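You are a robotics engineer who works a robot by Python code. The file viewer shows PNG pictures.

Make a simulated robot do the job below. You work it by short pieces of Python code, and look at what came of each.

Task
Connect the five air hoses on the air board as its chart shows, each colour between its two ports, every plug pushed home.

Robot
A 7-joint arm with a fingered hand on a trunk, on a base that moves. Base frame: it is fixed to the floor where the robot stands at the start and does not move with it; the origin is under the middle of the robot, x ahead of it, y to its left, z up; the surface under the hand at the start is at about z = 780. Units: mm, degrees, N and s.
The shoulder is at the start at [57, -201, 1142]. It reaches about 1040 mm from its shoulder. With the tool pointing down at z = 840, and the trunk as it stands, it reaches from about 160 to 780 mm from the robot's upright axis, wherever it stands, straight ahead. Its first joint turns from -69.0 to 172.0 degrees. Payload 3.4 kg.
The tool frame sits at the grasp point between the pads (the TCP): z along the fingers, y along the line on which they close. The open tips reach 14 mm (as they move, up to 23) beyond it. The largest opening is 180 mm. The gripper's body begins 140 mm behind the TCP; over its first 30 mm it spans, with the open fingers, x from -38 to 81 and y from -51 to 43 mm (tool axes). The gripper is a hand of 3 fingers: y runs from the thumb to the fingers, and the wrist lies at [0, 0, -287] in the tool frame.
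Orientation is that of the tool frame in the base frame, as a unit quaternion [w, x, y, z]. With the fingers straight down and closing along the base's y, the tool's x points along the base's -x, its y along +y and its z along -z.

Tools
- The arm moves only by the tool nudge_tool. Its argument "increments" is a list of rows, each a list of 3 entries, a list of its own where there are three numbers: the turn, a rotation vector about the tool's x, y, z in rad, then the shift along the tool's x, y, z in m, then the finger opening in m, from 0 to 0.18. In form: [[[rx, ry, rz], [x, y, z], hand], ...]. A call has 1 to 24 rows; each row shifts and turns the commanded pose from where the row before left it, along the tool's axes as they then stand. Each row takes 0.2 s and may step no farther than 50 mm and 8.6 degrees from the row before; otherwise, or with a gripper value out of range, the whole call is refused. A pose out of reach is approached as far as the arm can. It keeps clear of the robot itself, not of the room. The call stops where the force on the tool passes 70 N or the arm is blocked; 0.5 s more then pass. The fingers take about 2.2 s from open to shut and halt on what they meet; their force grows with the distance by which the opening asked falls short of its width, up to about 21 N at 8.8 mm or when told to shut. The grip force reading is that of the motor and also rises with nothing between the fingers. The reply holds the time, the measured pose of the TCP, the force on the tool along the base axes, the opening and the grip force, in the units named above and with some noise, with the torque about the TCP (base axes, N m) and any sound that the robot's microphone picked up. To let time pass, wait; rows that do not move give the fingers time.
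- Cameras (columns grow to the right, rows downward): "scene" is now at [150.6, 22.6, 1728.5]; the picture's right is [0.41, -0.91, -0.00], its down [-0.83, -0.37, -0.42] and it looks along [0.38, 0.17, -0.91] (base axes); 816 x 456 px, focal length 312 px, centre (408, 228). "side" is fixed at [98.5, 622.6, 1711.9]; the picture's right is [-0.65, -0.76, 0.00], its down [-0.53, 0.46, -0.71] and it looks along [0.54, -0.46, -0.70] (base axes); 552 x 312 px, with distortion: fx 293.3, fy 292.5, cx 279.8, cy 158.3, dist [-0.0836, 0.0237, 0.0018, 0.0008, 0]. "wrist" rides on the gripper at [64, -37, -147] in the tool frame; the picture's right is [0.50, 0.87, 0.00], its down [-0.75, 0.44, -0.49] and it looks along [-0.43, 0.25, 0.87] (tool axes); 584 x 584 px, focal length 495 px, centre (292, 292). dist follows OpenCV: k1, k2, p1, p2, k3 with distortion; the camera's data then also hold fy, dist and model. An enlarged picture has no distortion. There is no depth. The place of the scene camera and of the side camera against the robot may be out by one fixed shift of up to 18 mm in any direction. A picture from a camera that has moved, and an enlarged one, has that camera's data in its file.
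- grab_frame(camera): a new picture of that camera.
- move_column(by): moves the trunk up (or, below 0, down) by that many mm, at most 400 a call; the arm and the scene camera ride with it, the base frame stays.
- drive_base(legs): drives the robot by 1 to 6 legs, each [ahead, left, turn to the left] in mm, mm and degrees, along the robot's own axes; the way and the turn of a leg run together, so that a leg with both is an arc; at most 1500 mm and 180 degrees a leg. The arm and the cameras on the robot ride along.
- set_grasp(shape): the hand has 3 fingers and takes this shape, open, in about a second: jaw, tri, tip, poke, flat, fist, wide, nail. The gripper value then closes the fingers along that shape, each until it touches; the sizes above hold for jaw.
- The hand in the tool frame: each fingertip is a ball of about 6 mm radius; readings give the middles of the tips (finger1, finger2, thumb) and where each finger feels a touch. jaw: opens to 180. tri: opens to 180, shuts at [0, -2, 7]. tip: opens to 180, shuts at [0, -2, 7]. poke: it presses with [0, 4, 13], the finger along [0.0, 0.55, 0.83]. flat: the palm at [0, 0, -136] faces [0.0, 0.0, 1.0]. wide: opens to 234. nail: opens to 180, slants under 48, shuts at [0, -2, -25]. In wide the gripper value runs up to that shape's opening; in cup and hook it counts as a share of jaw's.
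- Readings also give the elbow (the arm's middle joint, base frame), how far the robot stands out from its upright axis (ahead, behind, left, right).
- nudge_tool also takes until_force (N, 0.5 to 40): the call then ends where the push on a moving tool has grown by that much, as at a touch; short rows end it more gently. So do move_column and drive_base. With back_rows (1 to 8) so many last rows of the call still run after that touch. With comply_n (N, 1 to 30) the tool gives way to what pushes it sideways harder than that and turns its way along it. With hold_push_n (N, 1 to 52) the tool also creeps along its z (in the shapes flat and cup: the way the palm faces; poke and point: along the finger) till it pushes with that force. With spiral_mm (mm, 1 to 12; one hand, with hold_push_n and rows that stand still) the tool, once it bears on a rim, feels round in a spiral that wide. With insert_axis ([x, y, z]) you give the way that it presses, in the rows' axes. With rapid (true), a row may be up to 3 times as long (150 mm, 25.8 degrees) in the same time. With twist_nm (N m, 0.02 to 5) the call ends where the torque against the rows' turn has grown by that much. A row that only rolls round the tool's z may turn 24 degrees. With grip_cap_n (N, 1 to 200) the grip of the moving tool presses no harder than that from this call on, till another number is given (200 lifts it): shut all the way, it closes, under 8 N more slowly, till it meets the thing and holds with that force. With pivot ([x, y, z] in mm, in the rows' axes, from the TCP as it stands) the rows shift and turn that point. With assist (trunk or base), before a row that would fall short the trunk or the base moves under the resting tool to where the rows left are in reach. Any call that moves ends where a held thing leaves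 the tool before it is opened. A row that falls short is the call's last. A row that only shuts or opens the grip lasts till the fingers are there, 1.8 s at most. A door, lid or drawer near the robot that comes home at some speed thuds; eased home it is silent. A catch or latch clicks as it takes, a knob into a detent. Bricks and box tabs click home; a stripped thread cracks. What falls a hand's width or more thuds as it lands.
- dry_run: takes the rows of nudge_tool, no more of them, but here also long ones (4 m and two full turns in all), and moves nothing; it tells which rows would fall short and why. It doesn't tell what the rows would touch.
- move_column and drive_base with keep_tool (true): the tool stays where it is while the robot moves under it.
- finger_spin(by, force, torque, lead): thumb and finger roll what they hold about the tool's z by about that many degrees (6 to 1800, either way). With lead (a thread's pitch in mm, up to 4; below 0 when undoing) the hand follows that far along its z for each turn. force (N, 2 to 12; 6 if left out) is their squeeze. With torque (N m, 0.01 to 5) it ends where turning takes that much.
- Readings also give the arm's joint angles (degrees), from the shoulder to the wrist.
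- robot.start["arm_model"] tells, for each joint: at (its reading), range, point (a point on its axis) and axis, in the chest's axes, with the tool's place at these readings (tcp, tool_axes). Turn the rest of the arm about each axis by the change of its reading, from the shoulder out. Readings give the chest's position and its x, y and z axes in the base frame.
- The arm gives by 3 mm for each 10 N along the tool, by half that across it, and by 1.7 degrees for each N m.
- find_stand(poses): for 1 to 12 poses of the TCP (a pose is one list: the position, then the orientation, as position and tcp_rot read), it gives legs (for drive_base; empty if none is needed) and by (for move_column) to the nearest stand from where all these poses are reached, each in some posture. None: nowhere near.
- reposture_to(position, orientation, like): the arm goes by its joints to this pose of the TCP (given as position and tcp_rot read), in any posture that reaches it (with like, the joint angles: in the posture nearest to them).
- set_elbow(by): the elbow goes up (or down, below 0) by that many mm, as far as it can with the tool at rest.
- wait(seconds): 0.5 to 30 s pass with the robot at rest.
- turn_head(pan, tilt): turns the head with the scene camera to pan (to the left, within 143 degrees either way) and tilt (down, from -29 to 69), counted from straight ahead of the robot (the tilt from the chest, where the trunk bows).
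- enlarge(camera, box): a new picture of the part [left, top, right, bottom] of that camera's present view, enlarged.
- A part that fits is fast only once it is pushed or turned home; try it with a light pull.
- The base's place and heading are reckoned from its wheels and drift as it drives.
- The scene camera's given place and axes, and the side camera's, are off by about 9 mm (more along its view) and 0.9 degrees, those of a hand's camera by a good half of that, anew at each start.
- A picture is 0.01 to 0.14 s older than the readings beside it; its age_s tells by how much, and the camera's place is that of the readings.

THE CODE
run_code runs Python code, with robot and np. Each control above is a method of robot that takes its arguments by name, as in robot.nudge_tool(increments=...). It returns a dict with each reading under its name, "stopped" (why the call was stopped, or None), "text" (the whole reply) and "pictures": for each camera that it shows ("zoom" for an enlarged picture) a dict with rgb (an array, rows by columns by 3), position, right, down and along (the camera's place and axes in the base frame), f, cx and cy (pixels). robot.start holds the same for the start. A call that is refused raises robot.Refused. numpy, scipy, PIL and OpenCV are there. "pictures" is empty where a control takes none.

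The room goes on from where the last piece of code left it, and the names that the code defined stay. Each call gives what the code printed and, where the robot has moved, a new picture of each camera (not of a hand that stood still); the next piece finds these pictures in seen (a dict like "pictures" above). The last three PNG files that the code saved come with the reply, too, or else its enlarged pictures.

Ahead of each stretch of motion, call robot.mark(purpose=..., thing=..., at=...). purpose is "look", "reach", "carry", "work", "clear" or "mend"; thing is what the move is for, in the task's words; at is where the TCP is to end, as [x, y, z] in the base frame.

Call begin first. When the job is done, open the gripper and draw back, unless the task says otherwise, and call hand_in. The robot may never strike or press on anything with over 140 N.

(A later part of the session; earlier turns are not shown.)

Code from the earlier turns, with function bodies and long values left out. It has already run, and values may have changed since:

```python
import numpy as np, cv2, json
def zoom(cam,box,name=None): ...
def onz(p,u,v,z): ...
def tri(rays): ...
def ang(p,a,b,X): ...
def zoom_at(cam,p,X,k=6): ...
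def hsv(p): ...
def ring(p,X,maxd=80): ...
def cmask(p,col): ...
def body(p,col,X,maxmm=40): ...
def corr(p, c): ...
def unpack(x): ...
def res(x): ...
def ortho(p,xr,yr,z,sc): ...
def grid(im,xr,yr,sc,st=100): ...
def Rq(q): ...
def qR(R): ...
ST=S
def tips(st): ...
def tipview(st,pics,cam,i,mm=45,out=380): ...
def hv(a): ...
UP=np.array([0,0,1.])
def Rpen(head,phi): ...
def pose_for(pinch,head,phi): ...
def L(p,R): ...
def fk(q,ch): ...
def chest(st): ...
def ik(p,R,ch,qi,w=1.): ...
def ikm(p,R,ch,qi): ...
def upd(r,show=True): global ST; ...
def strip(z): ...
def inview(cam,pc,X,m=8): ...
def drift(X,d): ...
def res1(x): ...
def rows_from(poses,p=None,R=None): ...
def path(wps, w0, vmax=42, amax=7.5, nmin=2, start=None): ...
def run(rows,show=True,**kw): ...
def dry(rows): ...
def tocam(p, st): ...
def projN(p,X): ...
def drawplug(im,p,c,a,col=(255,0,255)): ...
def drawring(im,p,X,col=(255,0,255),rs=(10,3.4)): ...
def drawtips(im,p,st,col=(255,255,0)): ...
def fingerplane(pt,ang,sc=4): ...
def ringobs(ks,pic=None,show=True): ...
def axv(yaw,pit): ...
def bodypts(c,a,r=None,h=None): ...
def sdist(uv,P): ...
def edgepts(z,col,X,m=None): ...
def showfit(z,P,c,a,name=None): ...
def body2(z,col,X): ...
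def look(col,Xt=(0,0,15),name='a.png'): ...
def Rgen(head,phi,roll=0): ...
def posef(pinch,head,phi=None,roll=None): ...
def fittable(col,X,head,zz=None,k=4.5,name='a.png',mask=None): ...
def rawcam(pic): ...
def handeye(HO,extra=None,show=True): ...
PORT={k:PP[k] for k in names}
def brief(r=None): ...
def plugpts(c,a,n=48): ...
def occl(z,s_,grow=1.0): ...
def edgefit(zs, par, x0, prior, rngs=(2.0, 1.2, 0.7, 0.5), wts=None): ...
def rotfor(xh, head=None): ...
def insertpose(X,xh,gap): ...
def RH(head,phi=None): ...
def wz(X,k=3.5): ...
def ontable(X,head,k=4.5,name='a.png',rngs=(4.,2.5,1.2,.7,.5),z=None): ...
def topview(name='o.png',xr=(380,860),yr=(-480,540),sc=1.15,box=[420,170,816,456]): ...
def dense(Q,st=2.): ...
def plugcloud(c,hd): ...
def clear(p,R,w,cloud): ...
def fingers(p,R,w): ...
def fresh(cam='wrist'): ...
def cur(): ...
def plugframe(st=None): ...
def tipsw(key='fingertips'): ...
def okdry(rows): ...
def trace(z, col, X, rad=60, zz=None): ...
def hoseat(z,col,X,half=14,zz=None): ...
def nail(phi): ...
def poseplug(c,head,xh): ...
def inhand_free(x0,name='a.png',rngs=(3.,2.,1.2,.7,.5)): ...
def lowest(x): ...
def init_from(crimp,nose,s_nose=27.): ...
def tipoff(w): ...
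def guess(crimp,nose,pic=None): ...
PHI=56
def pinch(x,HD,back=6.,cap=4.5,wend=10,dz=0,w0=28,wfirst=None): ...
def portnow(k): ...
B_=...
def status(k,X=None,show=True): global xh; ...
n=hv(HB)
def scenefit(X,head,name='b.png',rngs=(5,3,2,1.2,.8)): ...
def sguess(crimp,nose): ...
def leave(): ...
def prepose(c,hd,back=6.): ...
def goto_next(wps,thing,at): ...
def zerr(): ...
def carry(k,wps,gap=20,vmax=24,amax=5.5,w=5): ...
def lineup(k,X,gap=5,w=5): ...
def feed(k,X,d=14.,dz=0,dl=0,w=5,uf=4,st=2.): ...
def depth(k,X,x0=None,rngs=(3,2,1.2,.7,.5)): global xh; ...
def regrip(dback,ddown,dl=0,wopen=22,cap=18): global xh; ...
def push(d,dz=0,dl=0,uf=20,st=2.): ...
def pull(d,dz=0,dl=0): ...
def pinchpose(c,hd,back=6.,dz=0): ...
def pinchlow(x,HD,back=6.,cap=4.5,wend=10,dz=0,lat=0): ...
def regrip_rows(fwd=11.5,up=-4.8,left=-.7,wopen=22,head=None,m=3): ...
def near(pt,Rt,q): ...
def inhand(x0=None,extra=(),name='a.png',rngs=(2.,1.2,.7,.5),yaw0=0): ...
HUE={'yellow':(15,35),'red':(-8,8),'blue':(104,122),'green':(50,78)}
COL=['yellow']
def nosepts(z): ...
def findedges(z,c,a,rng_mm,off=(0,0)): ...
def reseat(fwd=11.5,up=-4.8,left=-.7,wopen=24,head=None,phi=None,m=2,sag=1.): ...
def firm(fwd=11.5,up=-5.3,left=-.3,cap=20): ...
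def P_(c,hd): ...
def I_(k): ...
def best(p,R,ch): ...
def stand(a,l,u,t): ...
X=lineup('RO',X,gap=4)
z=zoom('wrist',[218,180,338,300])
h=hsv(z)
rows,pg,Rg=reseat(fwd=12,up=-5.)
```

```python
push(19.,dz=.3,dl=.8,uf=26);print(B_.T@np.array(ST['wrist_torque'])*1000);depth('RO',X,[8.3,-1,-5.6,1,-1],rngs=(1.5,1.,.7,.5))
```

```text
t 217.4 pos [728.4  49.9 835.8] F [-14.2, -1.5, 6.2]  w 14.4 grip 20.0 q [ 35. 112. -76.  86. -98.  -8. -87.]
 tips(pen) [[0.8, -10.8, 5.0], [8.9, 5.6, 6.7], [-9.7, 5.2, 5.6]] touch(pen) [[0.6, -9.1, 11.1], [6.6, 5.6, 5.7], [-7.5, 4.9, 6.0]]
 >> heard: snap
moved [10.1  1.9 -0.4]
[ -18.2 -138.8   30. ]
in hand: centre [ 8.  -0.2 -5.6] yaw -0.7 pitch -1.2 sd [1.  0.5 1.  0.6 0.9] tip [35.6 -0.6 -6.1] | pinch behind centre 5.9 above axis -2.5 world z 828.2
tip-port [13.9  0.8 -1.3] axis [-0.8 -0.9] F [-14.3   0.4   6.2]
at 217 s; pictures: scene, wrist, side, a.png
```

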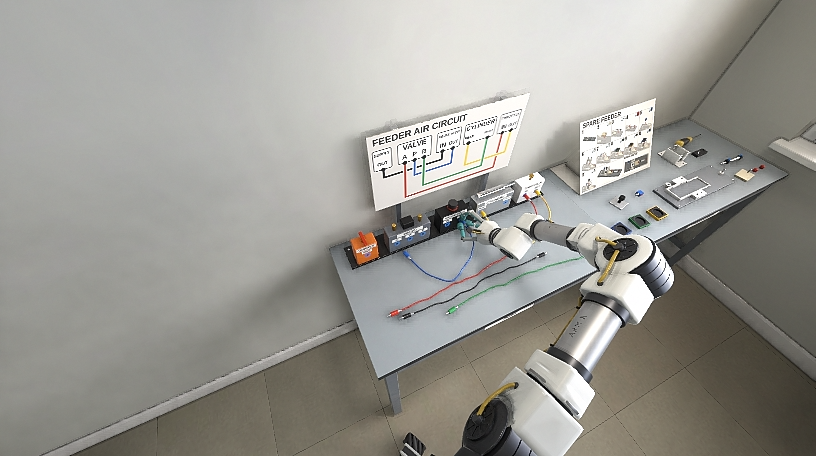

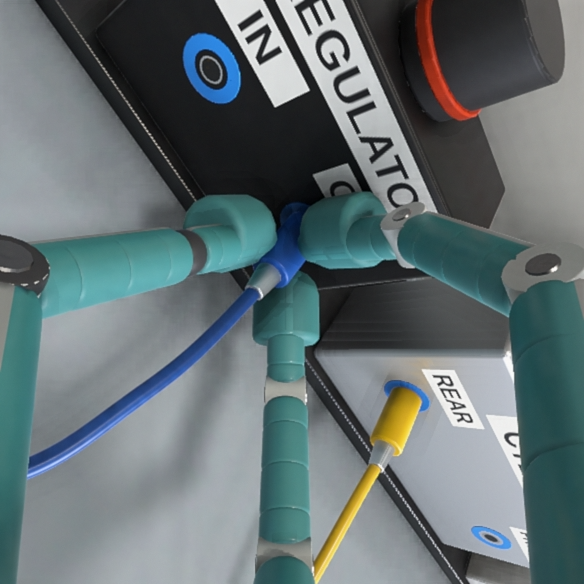

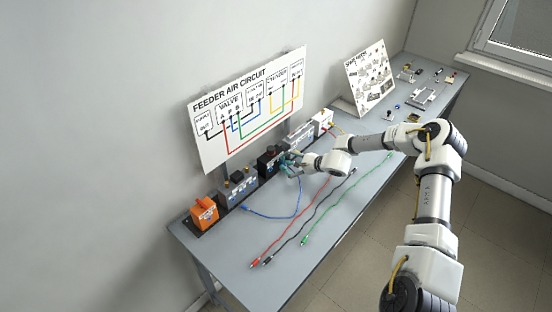

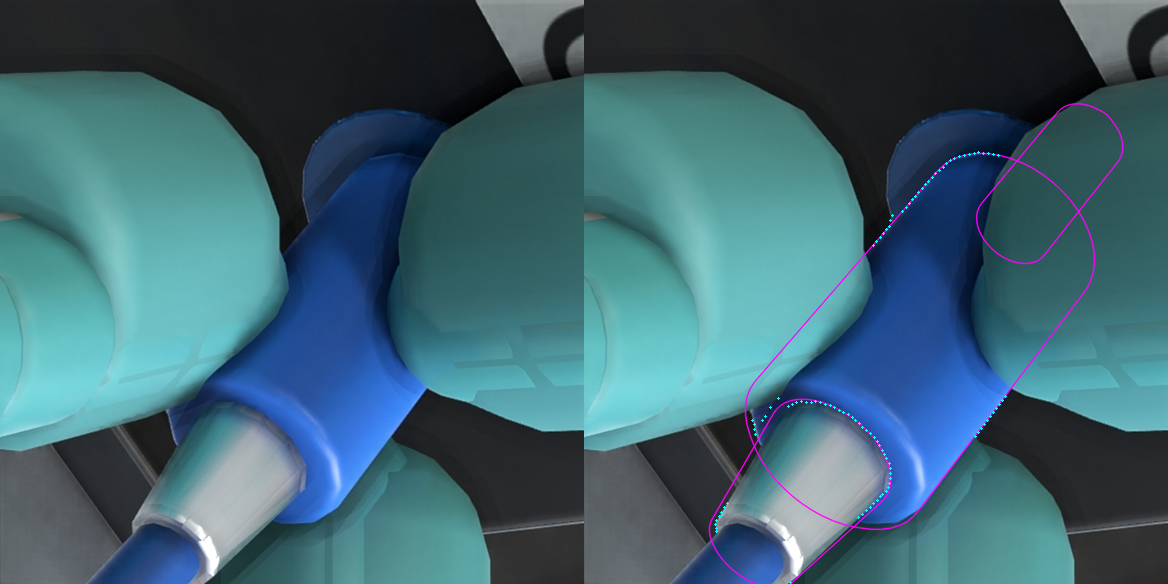

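```python
pull(11.3,dz=1.)
xs=scenefit(np.array([688.,289]),14)
pre,Rg=prepose(xs,xs[3]);print(pre,'plug to face',(PORT['P']-xs[:3])@n)
lv=leave();r1=rows_from(lv)
wps=[(np.array([680.,90,868]),RH(9),28),(np.array([655.,225,858]),RH(13),28),(pre,Rg,28)]
r2=path(wps,28,start=lv[-1][:2]);print(len(r2),okdry(r1+r2))
```

```text
t 218.8 pos [726.9  48.5 834.5] F [4.4, 0.1, 3.3] [3.99, 0.18, 2.97] w 13.6 grip 19.8 q [ 38. 112. -78.  87. -95.  -9. -90.]
 tips(pen) [[1.3, -12.4, 5.5], [10.6, 4.9, 7.1], [-9.7, 5.2, 5.6]] touch(pen) [[0.1, -9.4, 12.8], [7.1, 4.3, 5.5], [-7.0, 5.3, 6.1]]
moved [-0.5  0.1 -0.2] F [ 4.  -0.3  3. ]
on bench [684.8 291.1 786.   19.8] sd [0.3 0.2 0.4 0.6]
[663.5 283.4 820.9] plug to face 31.537488868680544
8 True
at 219 s; pictures: scene, wrist, side, b.png
```

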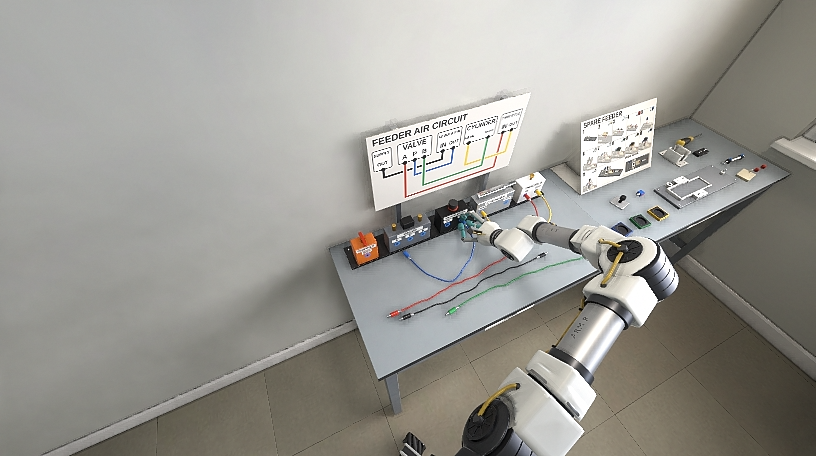

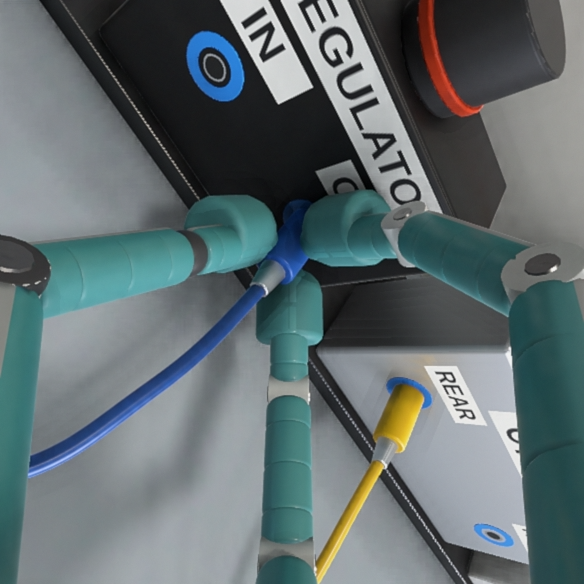

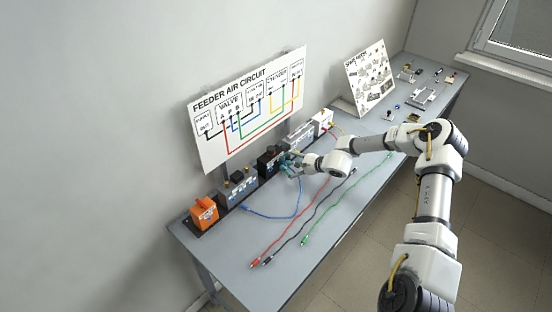

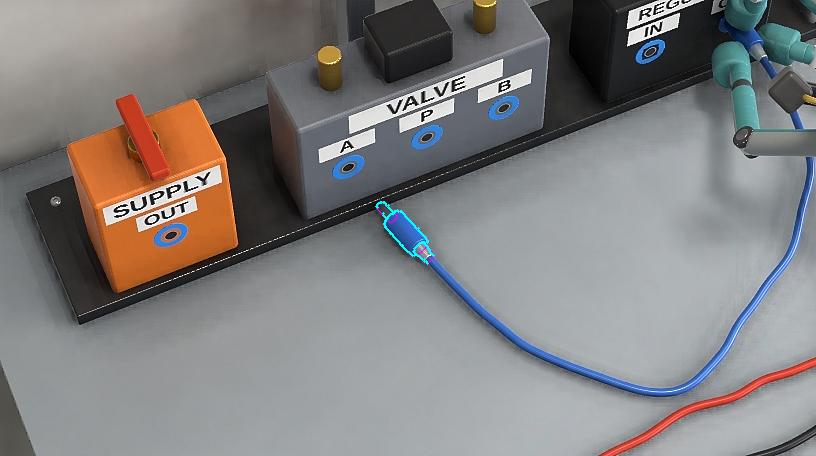

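```python
goto_next(wps,('blue hose plug in REGULATOR OUT','blue hose, left plug'),[677,288,796])
xy=ontable(xs[:3],xs[3],rngs=(6,4,2.5,1.2,.7,.5));print(zerr())
o=ringobs(['A','P','B'],fresh())
```

```text
t 224.1 pos [660.4 284.  817.8] F [0.8, 0.5, -0.6]  w 28.3 grip 0.0 q [   6.  112.  -56.  116.  -39.  -31. -149.]
 tips(pen) [[-0.1, -20.3, 7.2], [16.6, 10.0, 8.4], [-16.7, 9.6, 7.3]] touch(pen) []
on bench [685.2 290.1 785.6  19.9] sd [0.4 0.1 0.3 0.2]
0.3186735913753864
A left,up,radius [-0.64, 0.93, 10.46] inl 1.00 D 197
P left,up,radius [-0.74, 0.63, 10.37] inl 0.82 D 207
B left,up,radius [-0.99, 0.5, 10.48] inl 1.00 D 229
at 224 s; pictures: scene, wrist, side, a.png
```

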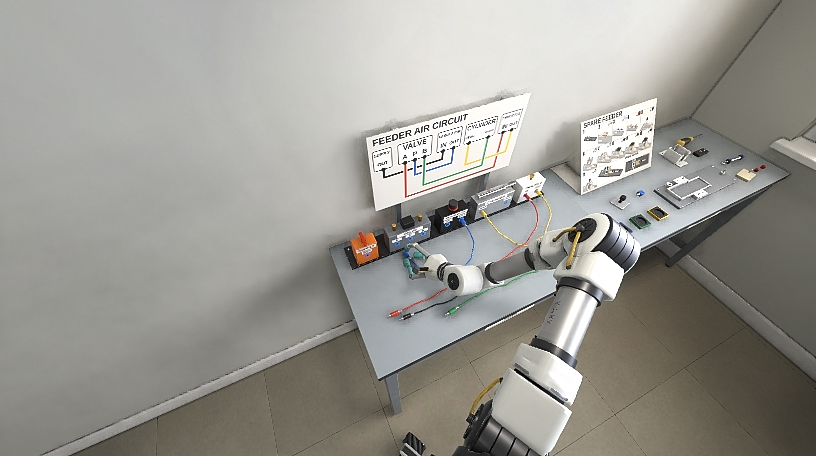

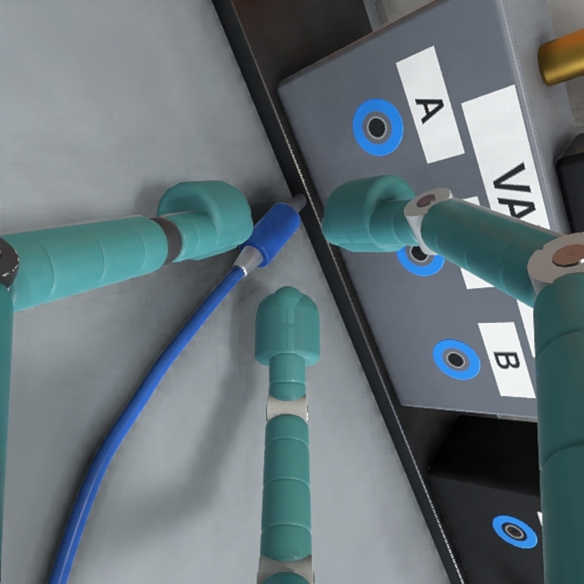

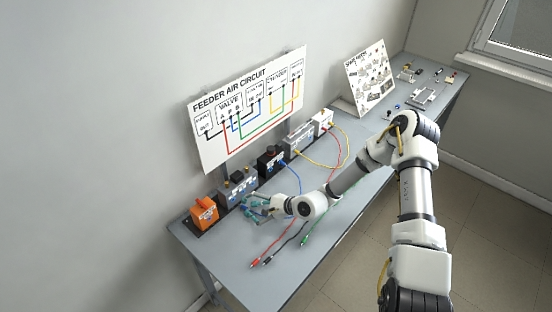

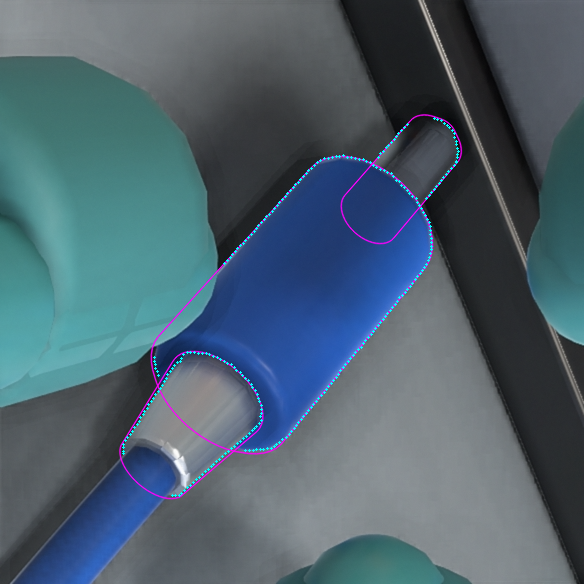

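```python
COL[0]='blue';HUE['blue']=(104,122)
robot.mark(purpose='mend',thing='blue hose, left plug',at=[677,287,796])
pinch(xy,xy[3],back=6.,dz=-1.3-zerr())
xh=inhand(yaw0=0,rngs=(3,2,1.2,.7,.5))
```

```text
t 226.3 pos [680.4 286.8 797.7] F [-0.3, -0.2, -0.5] [-0.02, -0.38, -0.02] w 15.2 grip 4.3 q [   5.  107.  -53.  110.  -40.  -29. -151.]
 tips(pen) [[-0.4, -6.5, 4.6], [11.1, 4.2, 6.7], [-11.5, 6.7, 6.1]] touch(pen) [None, [6.7, 5.8, 7.2], [-8.1, 7.3, 6.9]]
aim [678.  287.4 795. ] at [680.1 287.1 797. ] tips z [799.8 789.7 788. ]
in hand: centre [  8.6  -0.3 -12.4] yaw 3.6 pitch -0.8 sd [0.9 0.4 1.  0.4 0.8] tip [ 36.1   1.5 -12.7] | pinch behind centre 6.3 above axis 4.1 world z 784.7
at 226 s; pictures: scene, wrist, side, a.png
```

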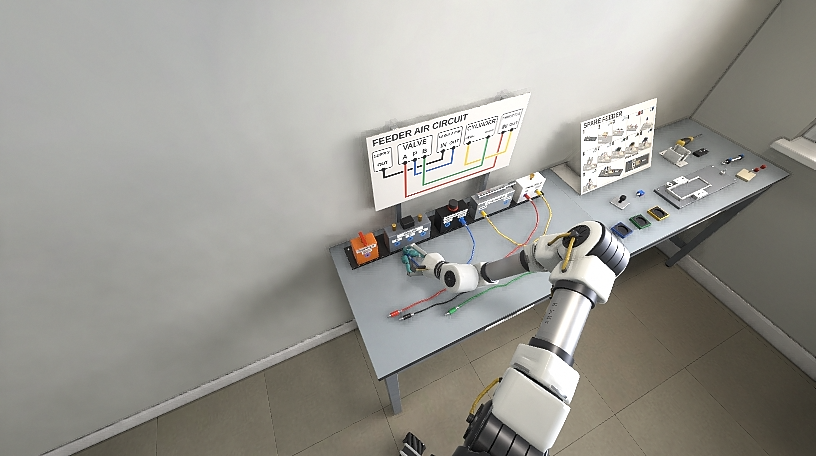

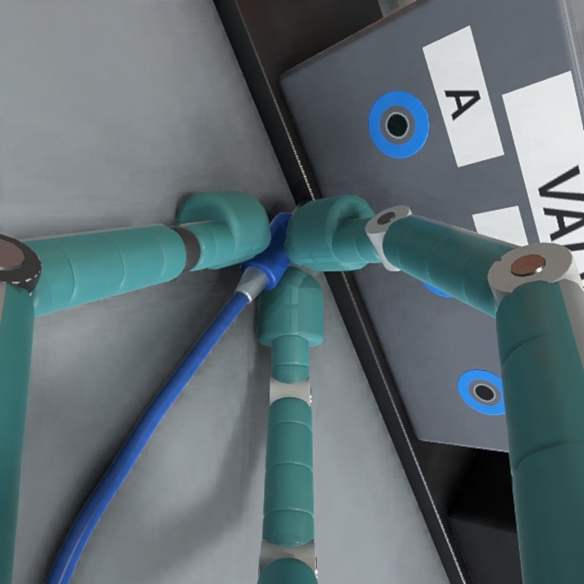

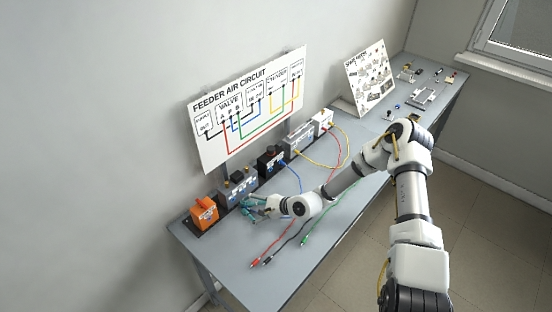

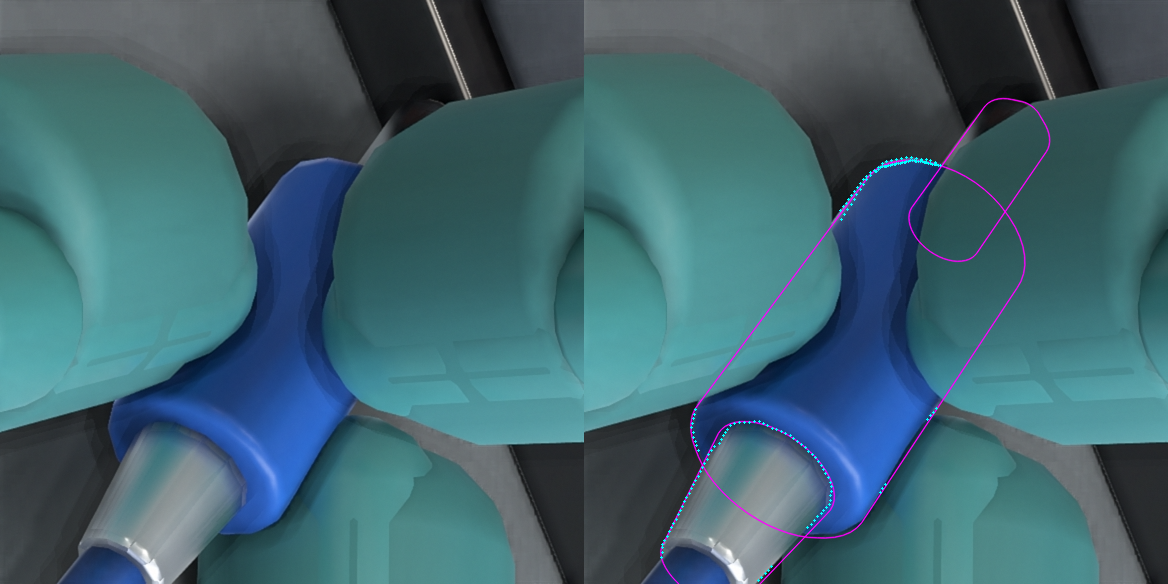

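```python
p,R=cur();pg=p-2.3*UP-1.5*hv(20)+.3*hv(110)
run(rows_from([(p,R,19),(pg,R,19),(pg,R,19),(pg,R,10),(pg,R,10)],p,R),False,grip_cap_n=4.5);brief();print(cur()[0],tipsw()[:,2])
xh=inhand(np.array([9.5,-.5,-10.5,2,0.]),rngs=(2,1.2,.7,.5))
```

```text
t 228.3 pos [678.3 286.1 796.4] F [0.5, 0.1, 3.8] [0.2, 0.05, 3.09] w 13.9 grip 5.0 q [   5.  107.  -53.  110.  -40.  -30. -151.]
 tips(pen) [[-0.6, -7.5, 6.3], [10.2, 3.5, 6.5], [-11.5, 6.7, 6.1]] touch(pen) [[0.3, -1.8, 8.7], [6.5, 4.3, 7.7], [-8.4, 8.7, 8.3]]
[678.5 287.7 795.6] [798.3 789.1 786.6]
in hand: centre [  9.4   0.1 -11.1] yaw 4.2 pitch -0.7 sd [0.9 0.4 1.  0.4 0.8] tip [ 36.9   2.1 -11.4] | pinch behind centre 7.0 above axis 3.3 world z 784.6
at 228 s; pictures: scene, wrist, side, a.png
```

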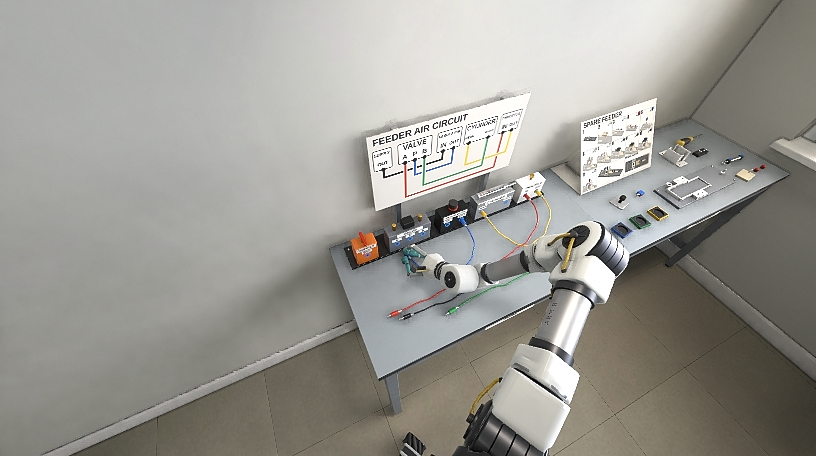

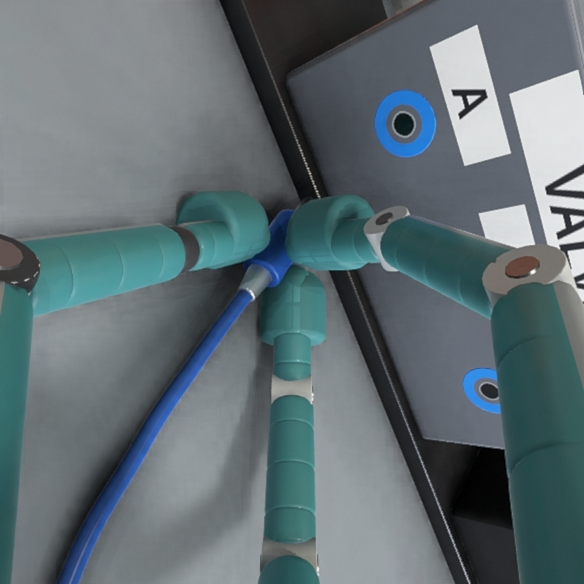

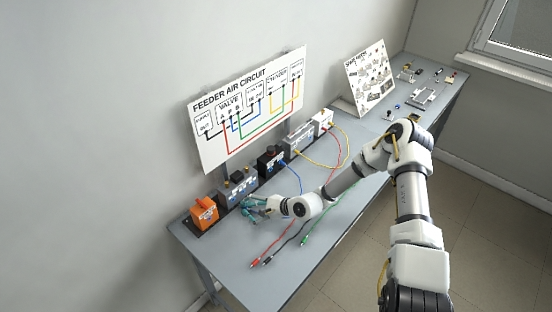

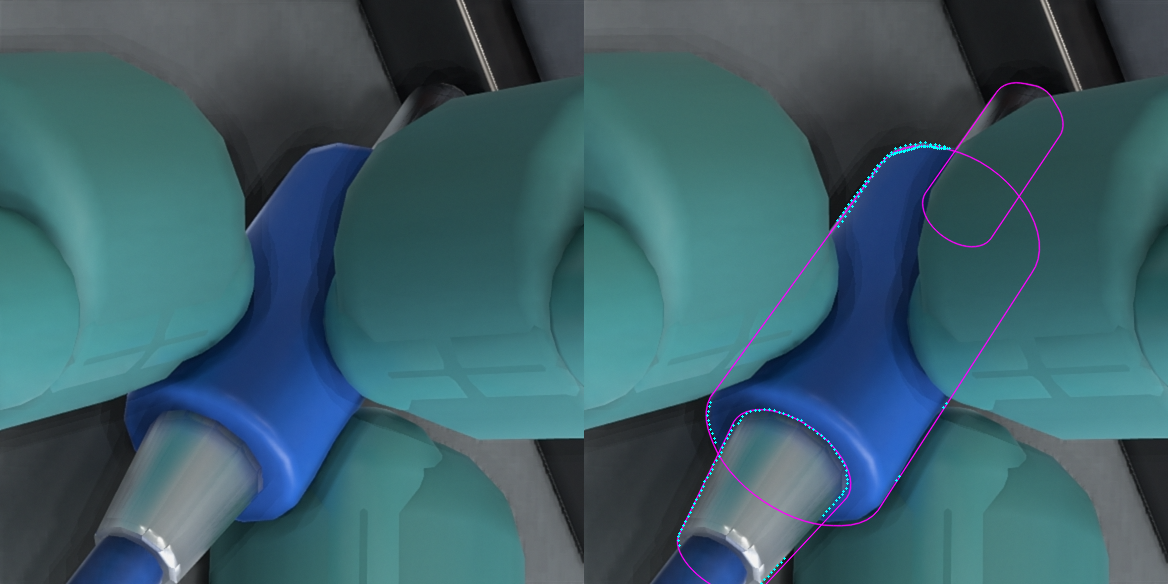

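```python
def carry(k,wps,gap=16,vmax=24,amax=5.5,w=5,first=(0,0,14),phis=None):
    pi,Ri=insertpose(PORT[k],xh,gap);p,R=cur()
    rows=path([(p+np.array(first),R,w)]+[(np.array(a[0],float),RH(a[1],PHI+(a[2] if len(a)>2 else 0)),w) for a in wps]+[(pi,Ri,w)],w,vmax=vmax,amax=amax);print(len(rows))
    if not okdry(rows):return False
    run(rows,False);brief();return True
xh=np.array([8.8,.3,-10.3,4,2.])
robot.mark(purpose='carry',thing='blue hose, left plug',at=[float(a) for a in insertpose(PORT['P'],xh,12)[0]])
if carry('P',[((666,272,838),9)],gap=12,first=(-5,-1,14),vmax=16):
    X=status('P')
```

```text
6
t 230.3 pos [672.6 260.3 838.5] F [-0.5, 0.2, -0.2]  w 13.7 grip 3.1 q [  -8.  121.  -44.  123.  -15.  -44. -150.]
 tips(pen) [[-0.6, -7.5, 6.3], [10.5, 5.0, 7.3], [-12.1, 7.4, 6.8]] touch(pen) [[-0.8, -1.7, 8.9], [5.9, 5.4, 7.2], [-8.0, 6.3, 7.0]]
in hand: centre [  9.5   0.4 -12.3] yaw 4.7 pitch -0.8 sd [0.9 0.4 0.9 0.4 0.7] tip [ 37.    2.7 -12.6] | pinch behind centre 7.1 above axis 3.1 world z 825.1
P left,up,radius [-1.21, 2.23, 10.38] inl 0.93 D 197
tip-port(fwd,left,up) [-11.6   0.5  -5.8] (seen) axis [ 0.6 -2.9] F(fwd,left,up) [-0.5  0.3 -0.2]
at 230 s; pictures: scene, wrist, side, a.png
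```

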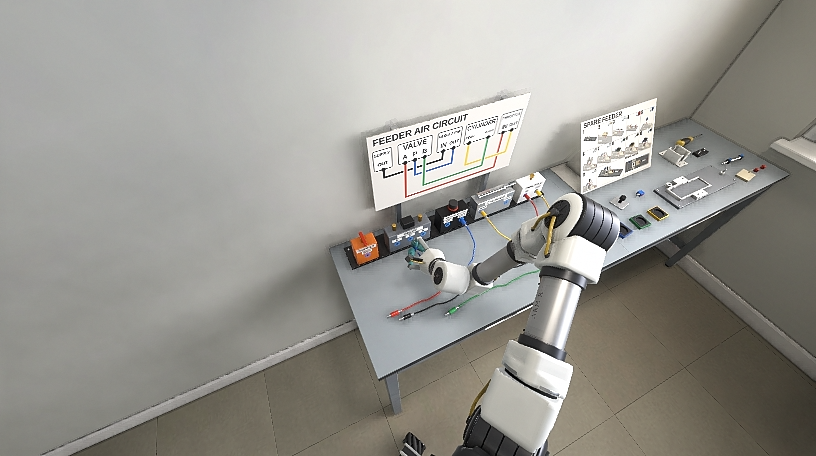

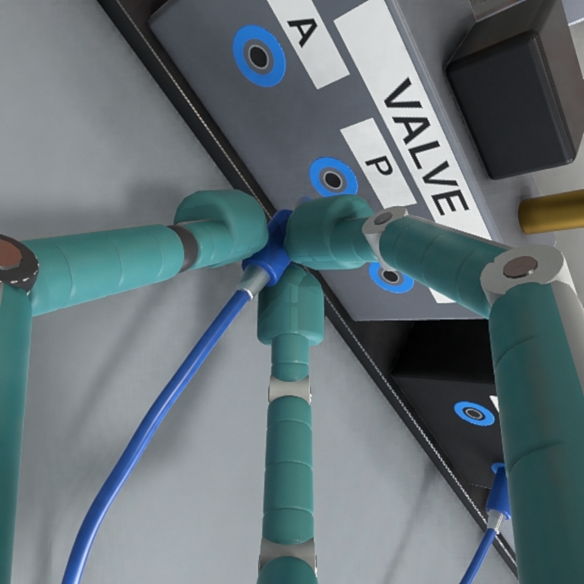

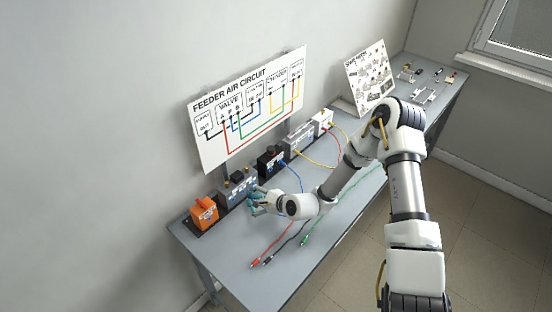

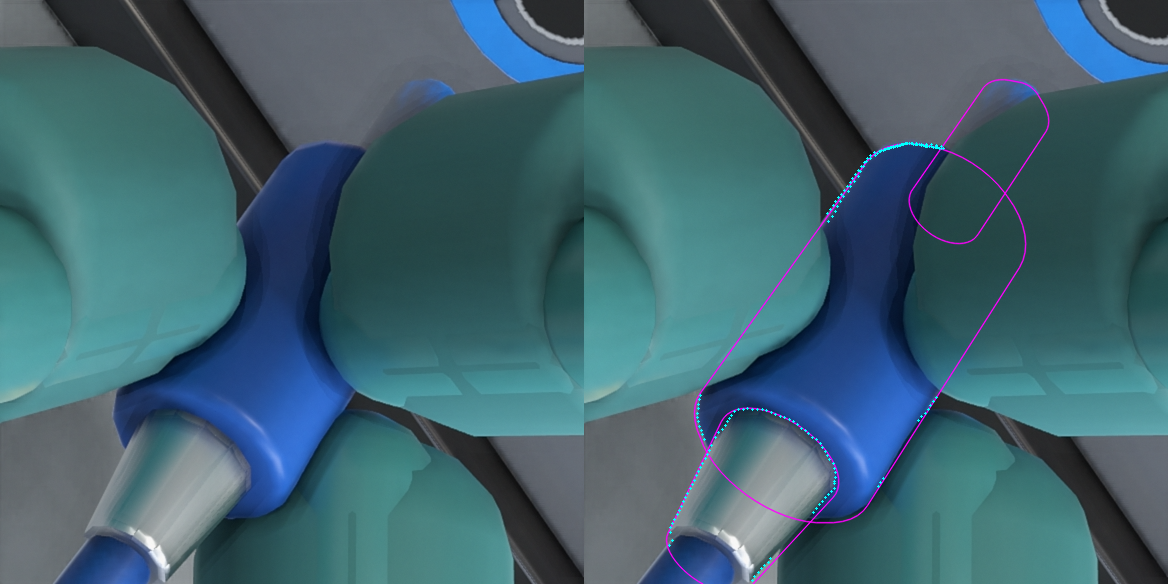

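```python
robot.mark(purpose='work',thing='blue hose plug into VALVE P',at=[float(a) for a in insertpose(X,xh,-14)[0]])
X=lineup('P',X,gap=4)
```

```text
t 231.2 pos [679.8 259.8 841.2] F [0.5, -0.2, -0.4]  w 12.7 grip 2.9 q [  -9.  119.  -43.  122.  -16.  -47. -150.]
 tips(pen) [[-1.3, -6.2, 6.5], [10.5, 5.0, 7.3], [-12.1, 7.4, 6.8]] touch(pen) [[-0.3, -1.9, 8.8], [5.8, 5.6, 8.1], [-7.5, 6.6, 7.3]]
in hand: centre [  9.7   0.5 -12.7] yaw 5.8 pitch -1.6 sd [0.9 0.4 0.9 0.4 0.7] tip [ 37.1   3.3 -13.5] | pinch behind centre 7.3 above axis 3.4 world z 827.5
P left,up,radius [-0.82, 0.32, 10.47] inl 0.90 D 196
tip-port(fwd,left,up) [-3.8 -0.2 -1. ] (seen) axis [ 1.2 -0.8] F(fwd,left,up) [ 0.5 -0.3 -0.4]
at 231 s; pictures: scene, wrist, side, a.png
```

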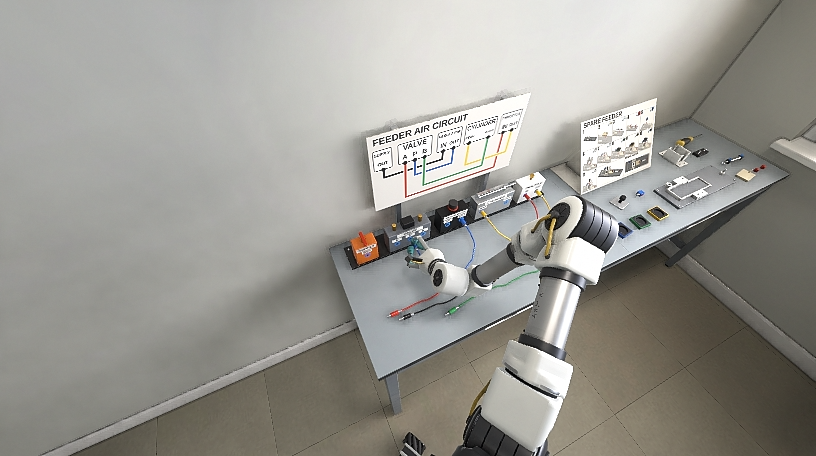

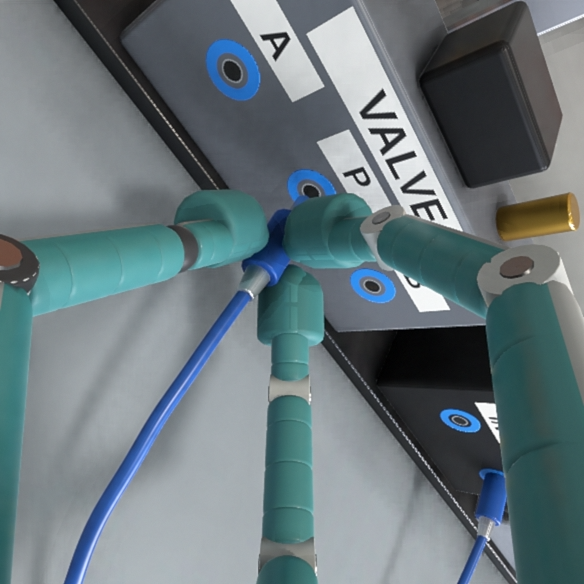

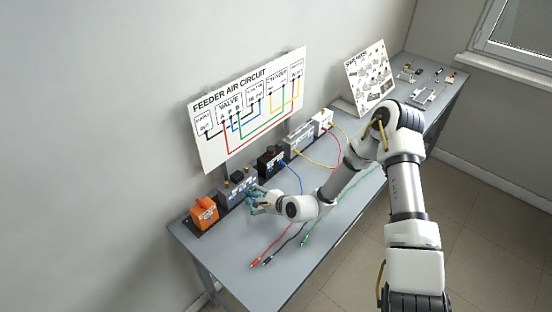

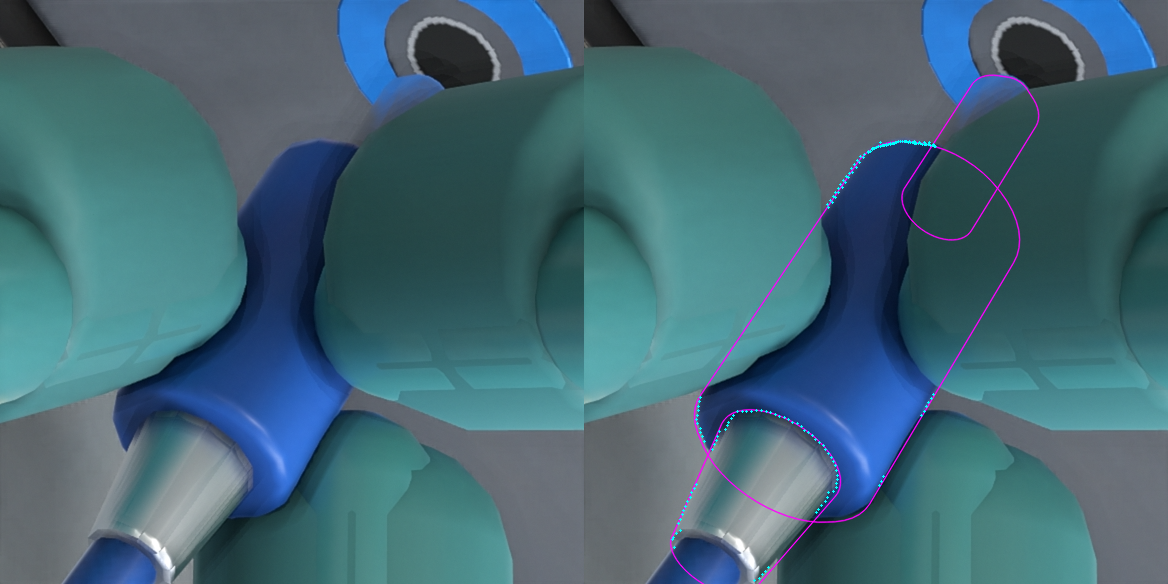

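```python
COL[0]=None
feed('P',X,13.,dz=.8,dl=.2,uf=5.5,st=2);depth('P',X,xh-[1.5,0,0,0,0],rngs=(2,1.2,.7,.5))
```

```text
t 233.0 pos [692.6 263.2 841.7] F [-3.4, -0.5, -0.2]  w 14.0 grip 4.3 q [ -10.  118.  -41.  120.  -15.  -46. -151.]
 tips(pen) [[-0.5, -4.9, 6.1], [9.3, 5.0, 6.8], [-12.4, 6.8, 6.4]] touch(pen) [[-1.5, -0.2, 8.4], [5.2, 5.8, 7.0], [-7.1, 7.0, 6.1]]
moved [12.9  1.9  0.9]
in hand: centre [  7.    0.5 -12.1] yaw 3.0 pitch -3.7 sd [1.  0.5 1.1 0.5 1. ] tip [ 34.5   1.9 -13.9] | pinch behind centre 5.0 above axis 3.2 world z 829.0
tip-port [ 6.3  0.7 -0.5] axis [-1.5 -2.9] F [-3.4 -0.1 -0.2]
at 233 s; pictures: scene, wrist, side, a.png
```

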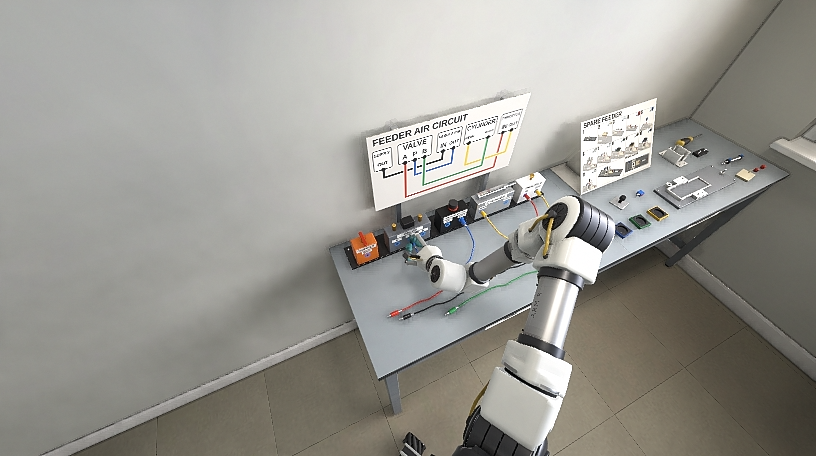

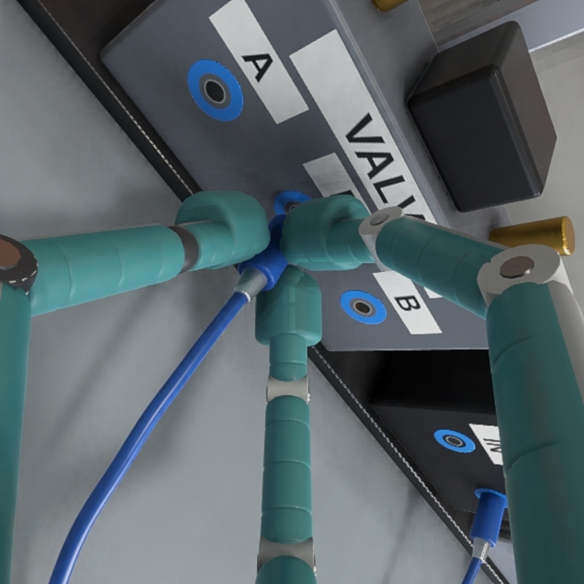

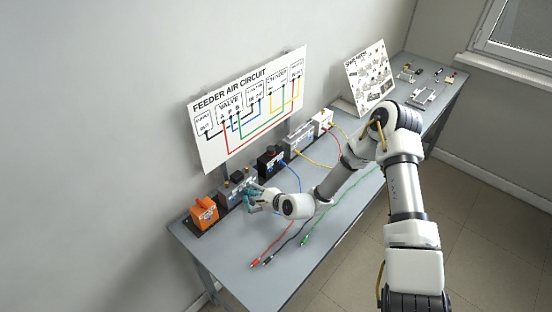

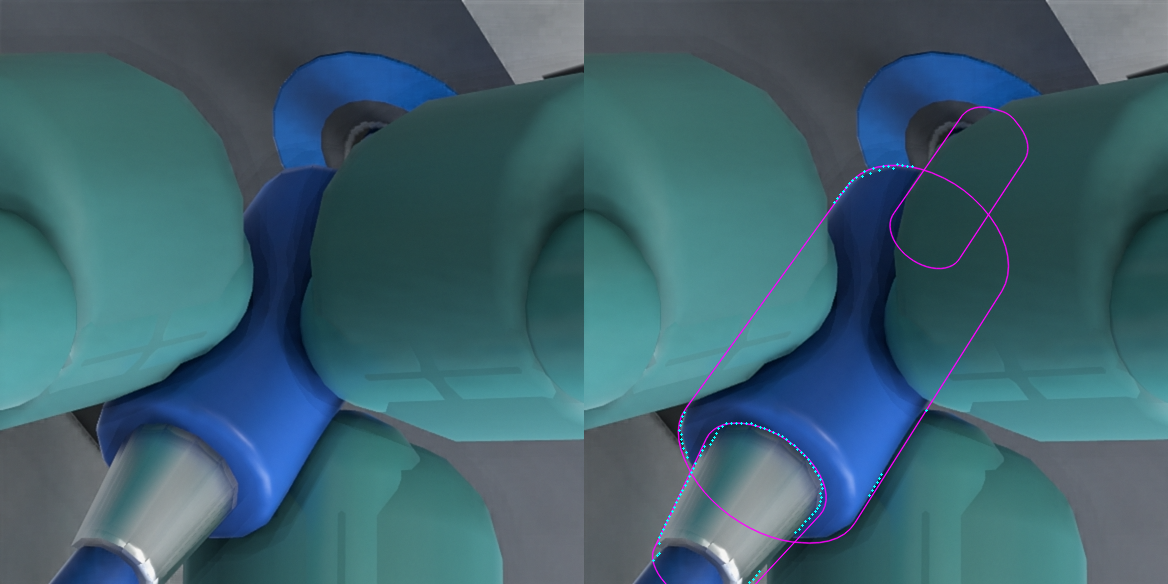

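```python
rows,pg,Rg=reseat(fwd=14,up=-4.,left=0)
if okdry(rows):
    run(rows,False);brief();print('err',B_.T@(cur()[0]-pg))
    depth('P',X,[11.5,-.7,-6.5,0,5])
```

```text
pinch point moves [-7.  -0.2 -9.4]
t 234.8 pos [685.  261.3 834. ] F [0.5, -0.2, -0.9]  w 23.6 grip 0.0 q [  -7.  117.  -45.  118.  -22.  -41. -149.]
 tips(pen) [[0.8, -17.3, 6.7], [16.7, 9.1, 6.3], [-15.0, 9.0, 6.9]] touch(pen) []
err [-0.5 -0.3  1.5]
in hand: centre [14.2 -0.9 -9.1] yaw -1.7 pitch 6.5 sd [0.5 0.3 0.6 0.4 0.8] tip [41.6 -1.7 -6. ] | pinch behind centre 13.9 above axis -0.5 world z 824.0
tip-port [ 5.8 -1.  -1. ] axis [-1.9  6.5] F [ 0.5 -0.3 -0.9]
at 235 s; pictures: scene, wrist, side, a.png
```

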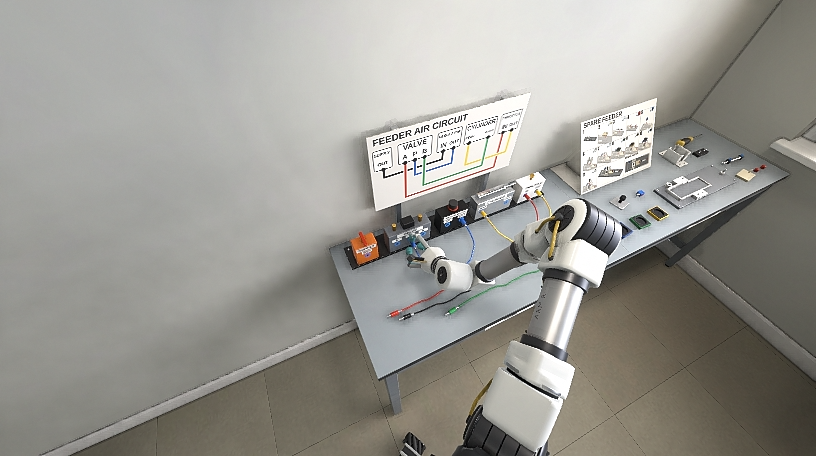

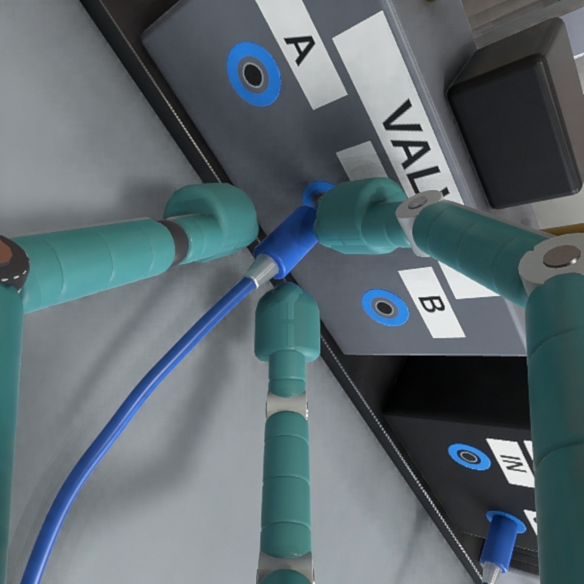

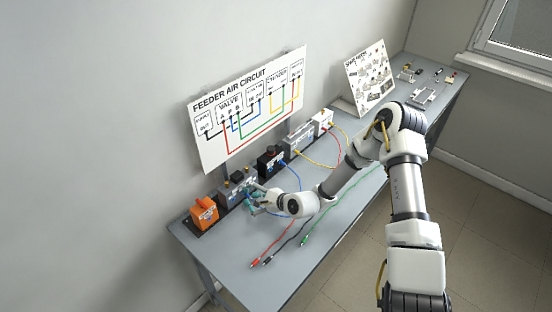

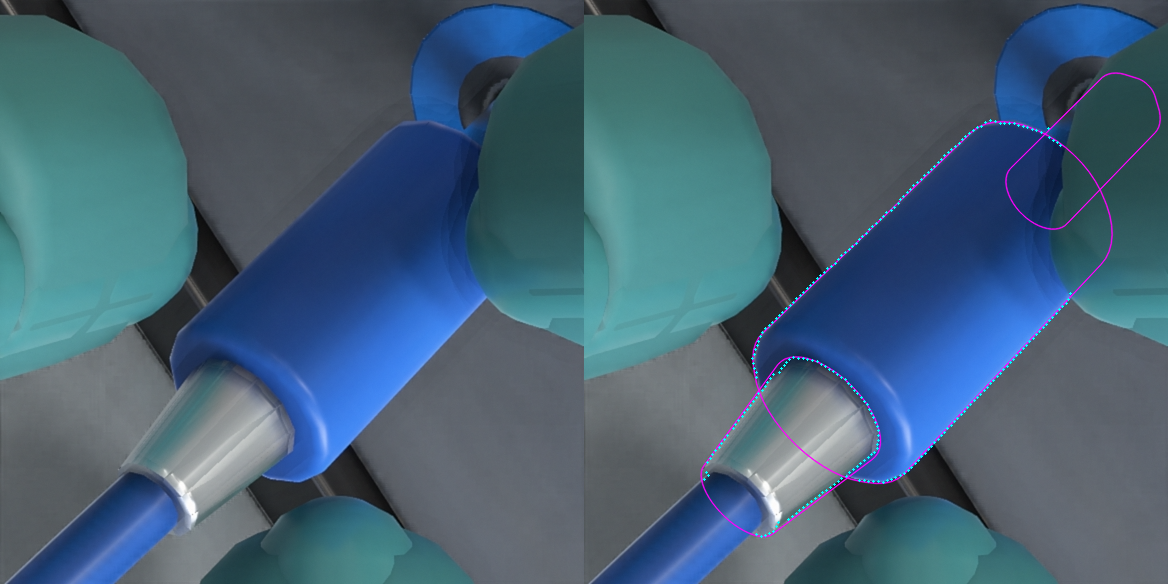

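```python
firm(fwd=12.5,up=-7.2,left=-.6);depth('P',X,[11,-.8,-5.3,1,0],rngs=(2,1.2,.7,.5))
```

```text
shift [ 1.7 -0.3 -1.9]
t 236.6 pos [687.7 260.7 833.9] F [0.0, -0.7, 2.7] [-0.32, 0.02, 0.77] w 14.2 grip 20.3 q [  -7.  117.  -45.  118.  -22.  -41. -149.]
 tips(pen) [[0.4, -13.1, 5.8], [9.5, 3.7, 6.6], [-9.0, 5.6, 5.9]] touch(pen) [[0.3, -13.1, 11.9], [6.4, 2.7, 6.0], [-6.3, 3.7, 4.6]]
in hand: centre [10.9 -0.8 -4.2] yaw 1.6 pitch -1.4 sd [0.9 0.5 0.9 0.6 0.9] tip [38.5 -0.1 -4.9] | pinch behind centre 8.2 above axis -3.4 world z 828.4
tip-port [ 4.7 -0.4 -0.2] axis [ 1.5 -1. ] F [-0.3  0.1  0.8]
at 237 s; pictures: scene, wrist, side, a.png
```

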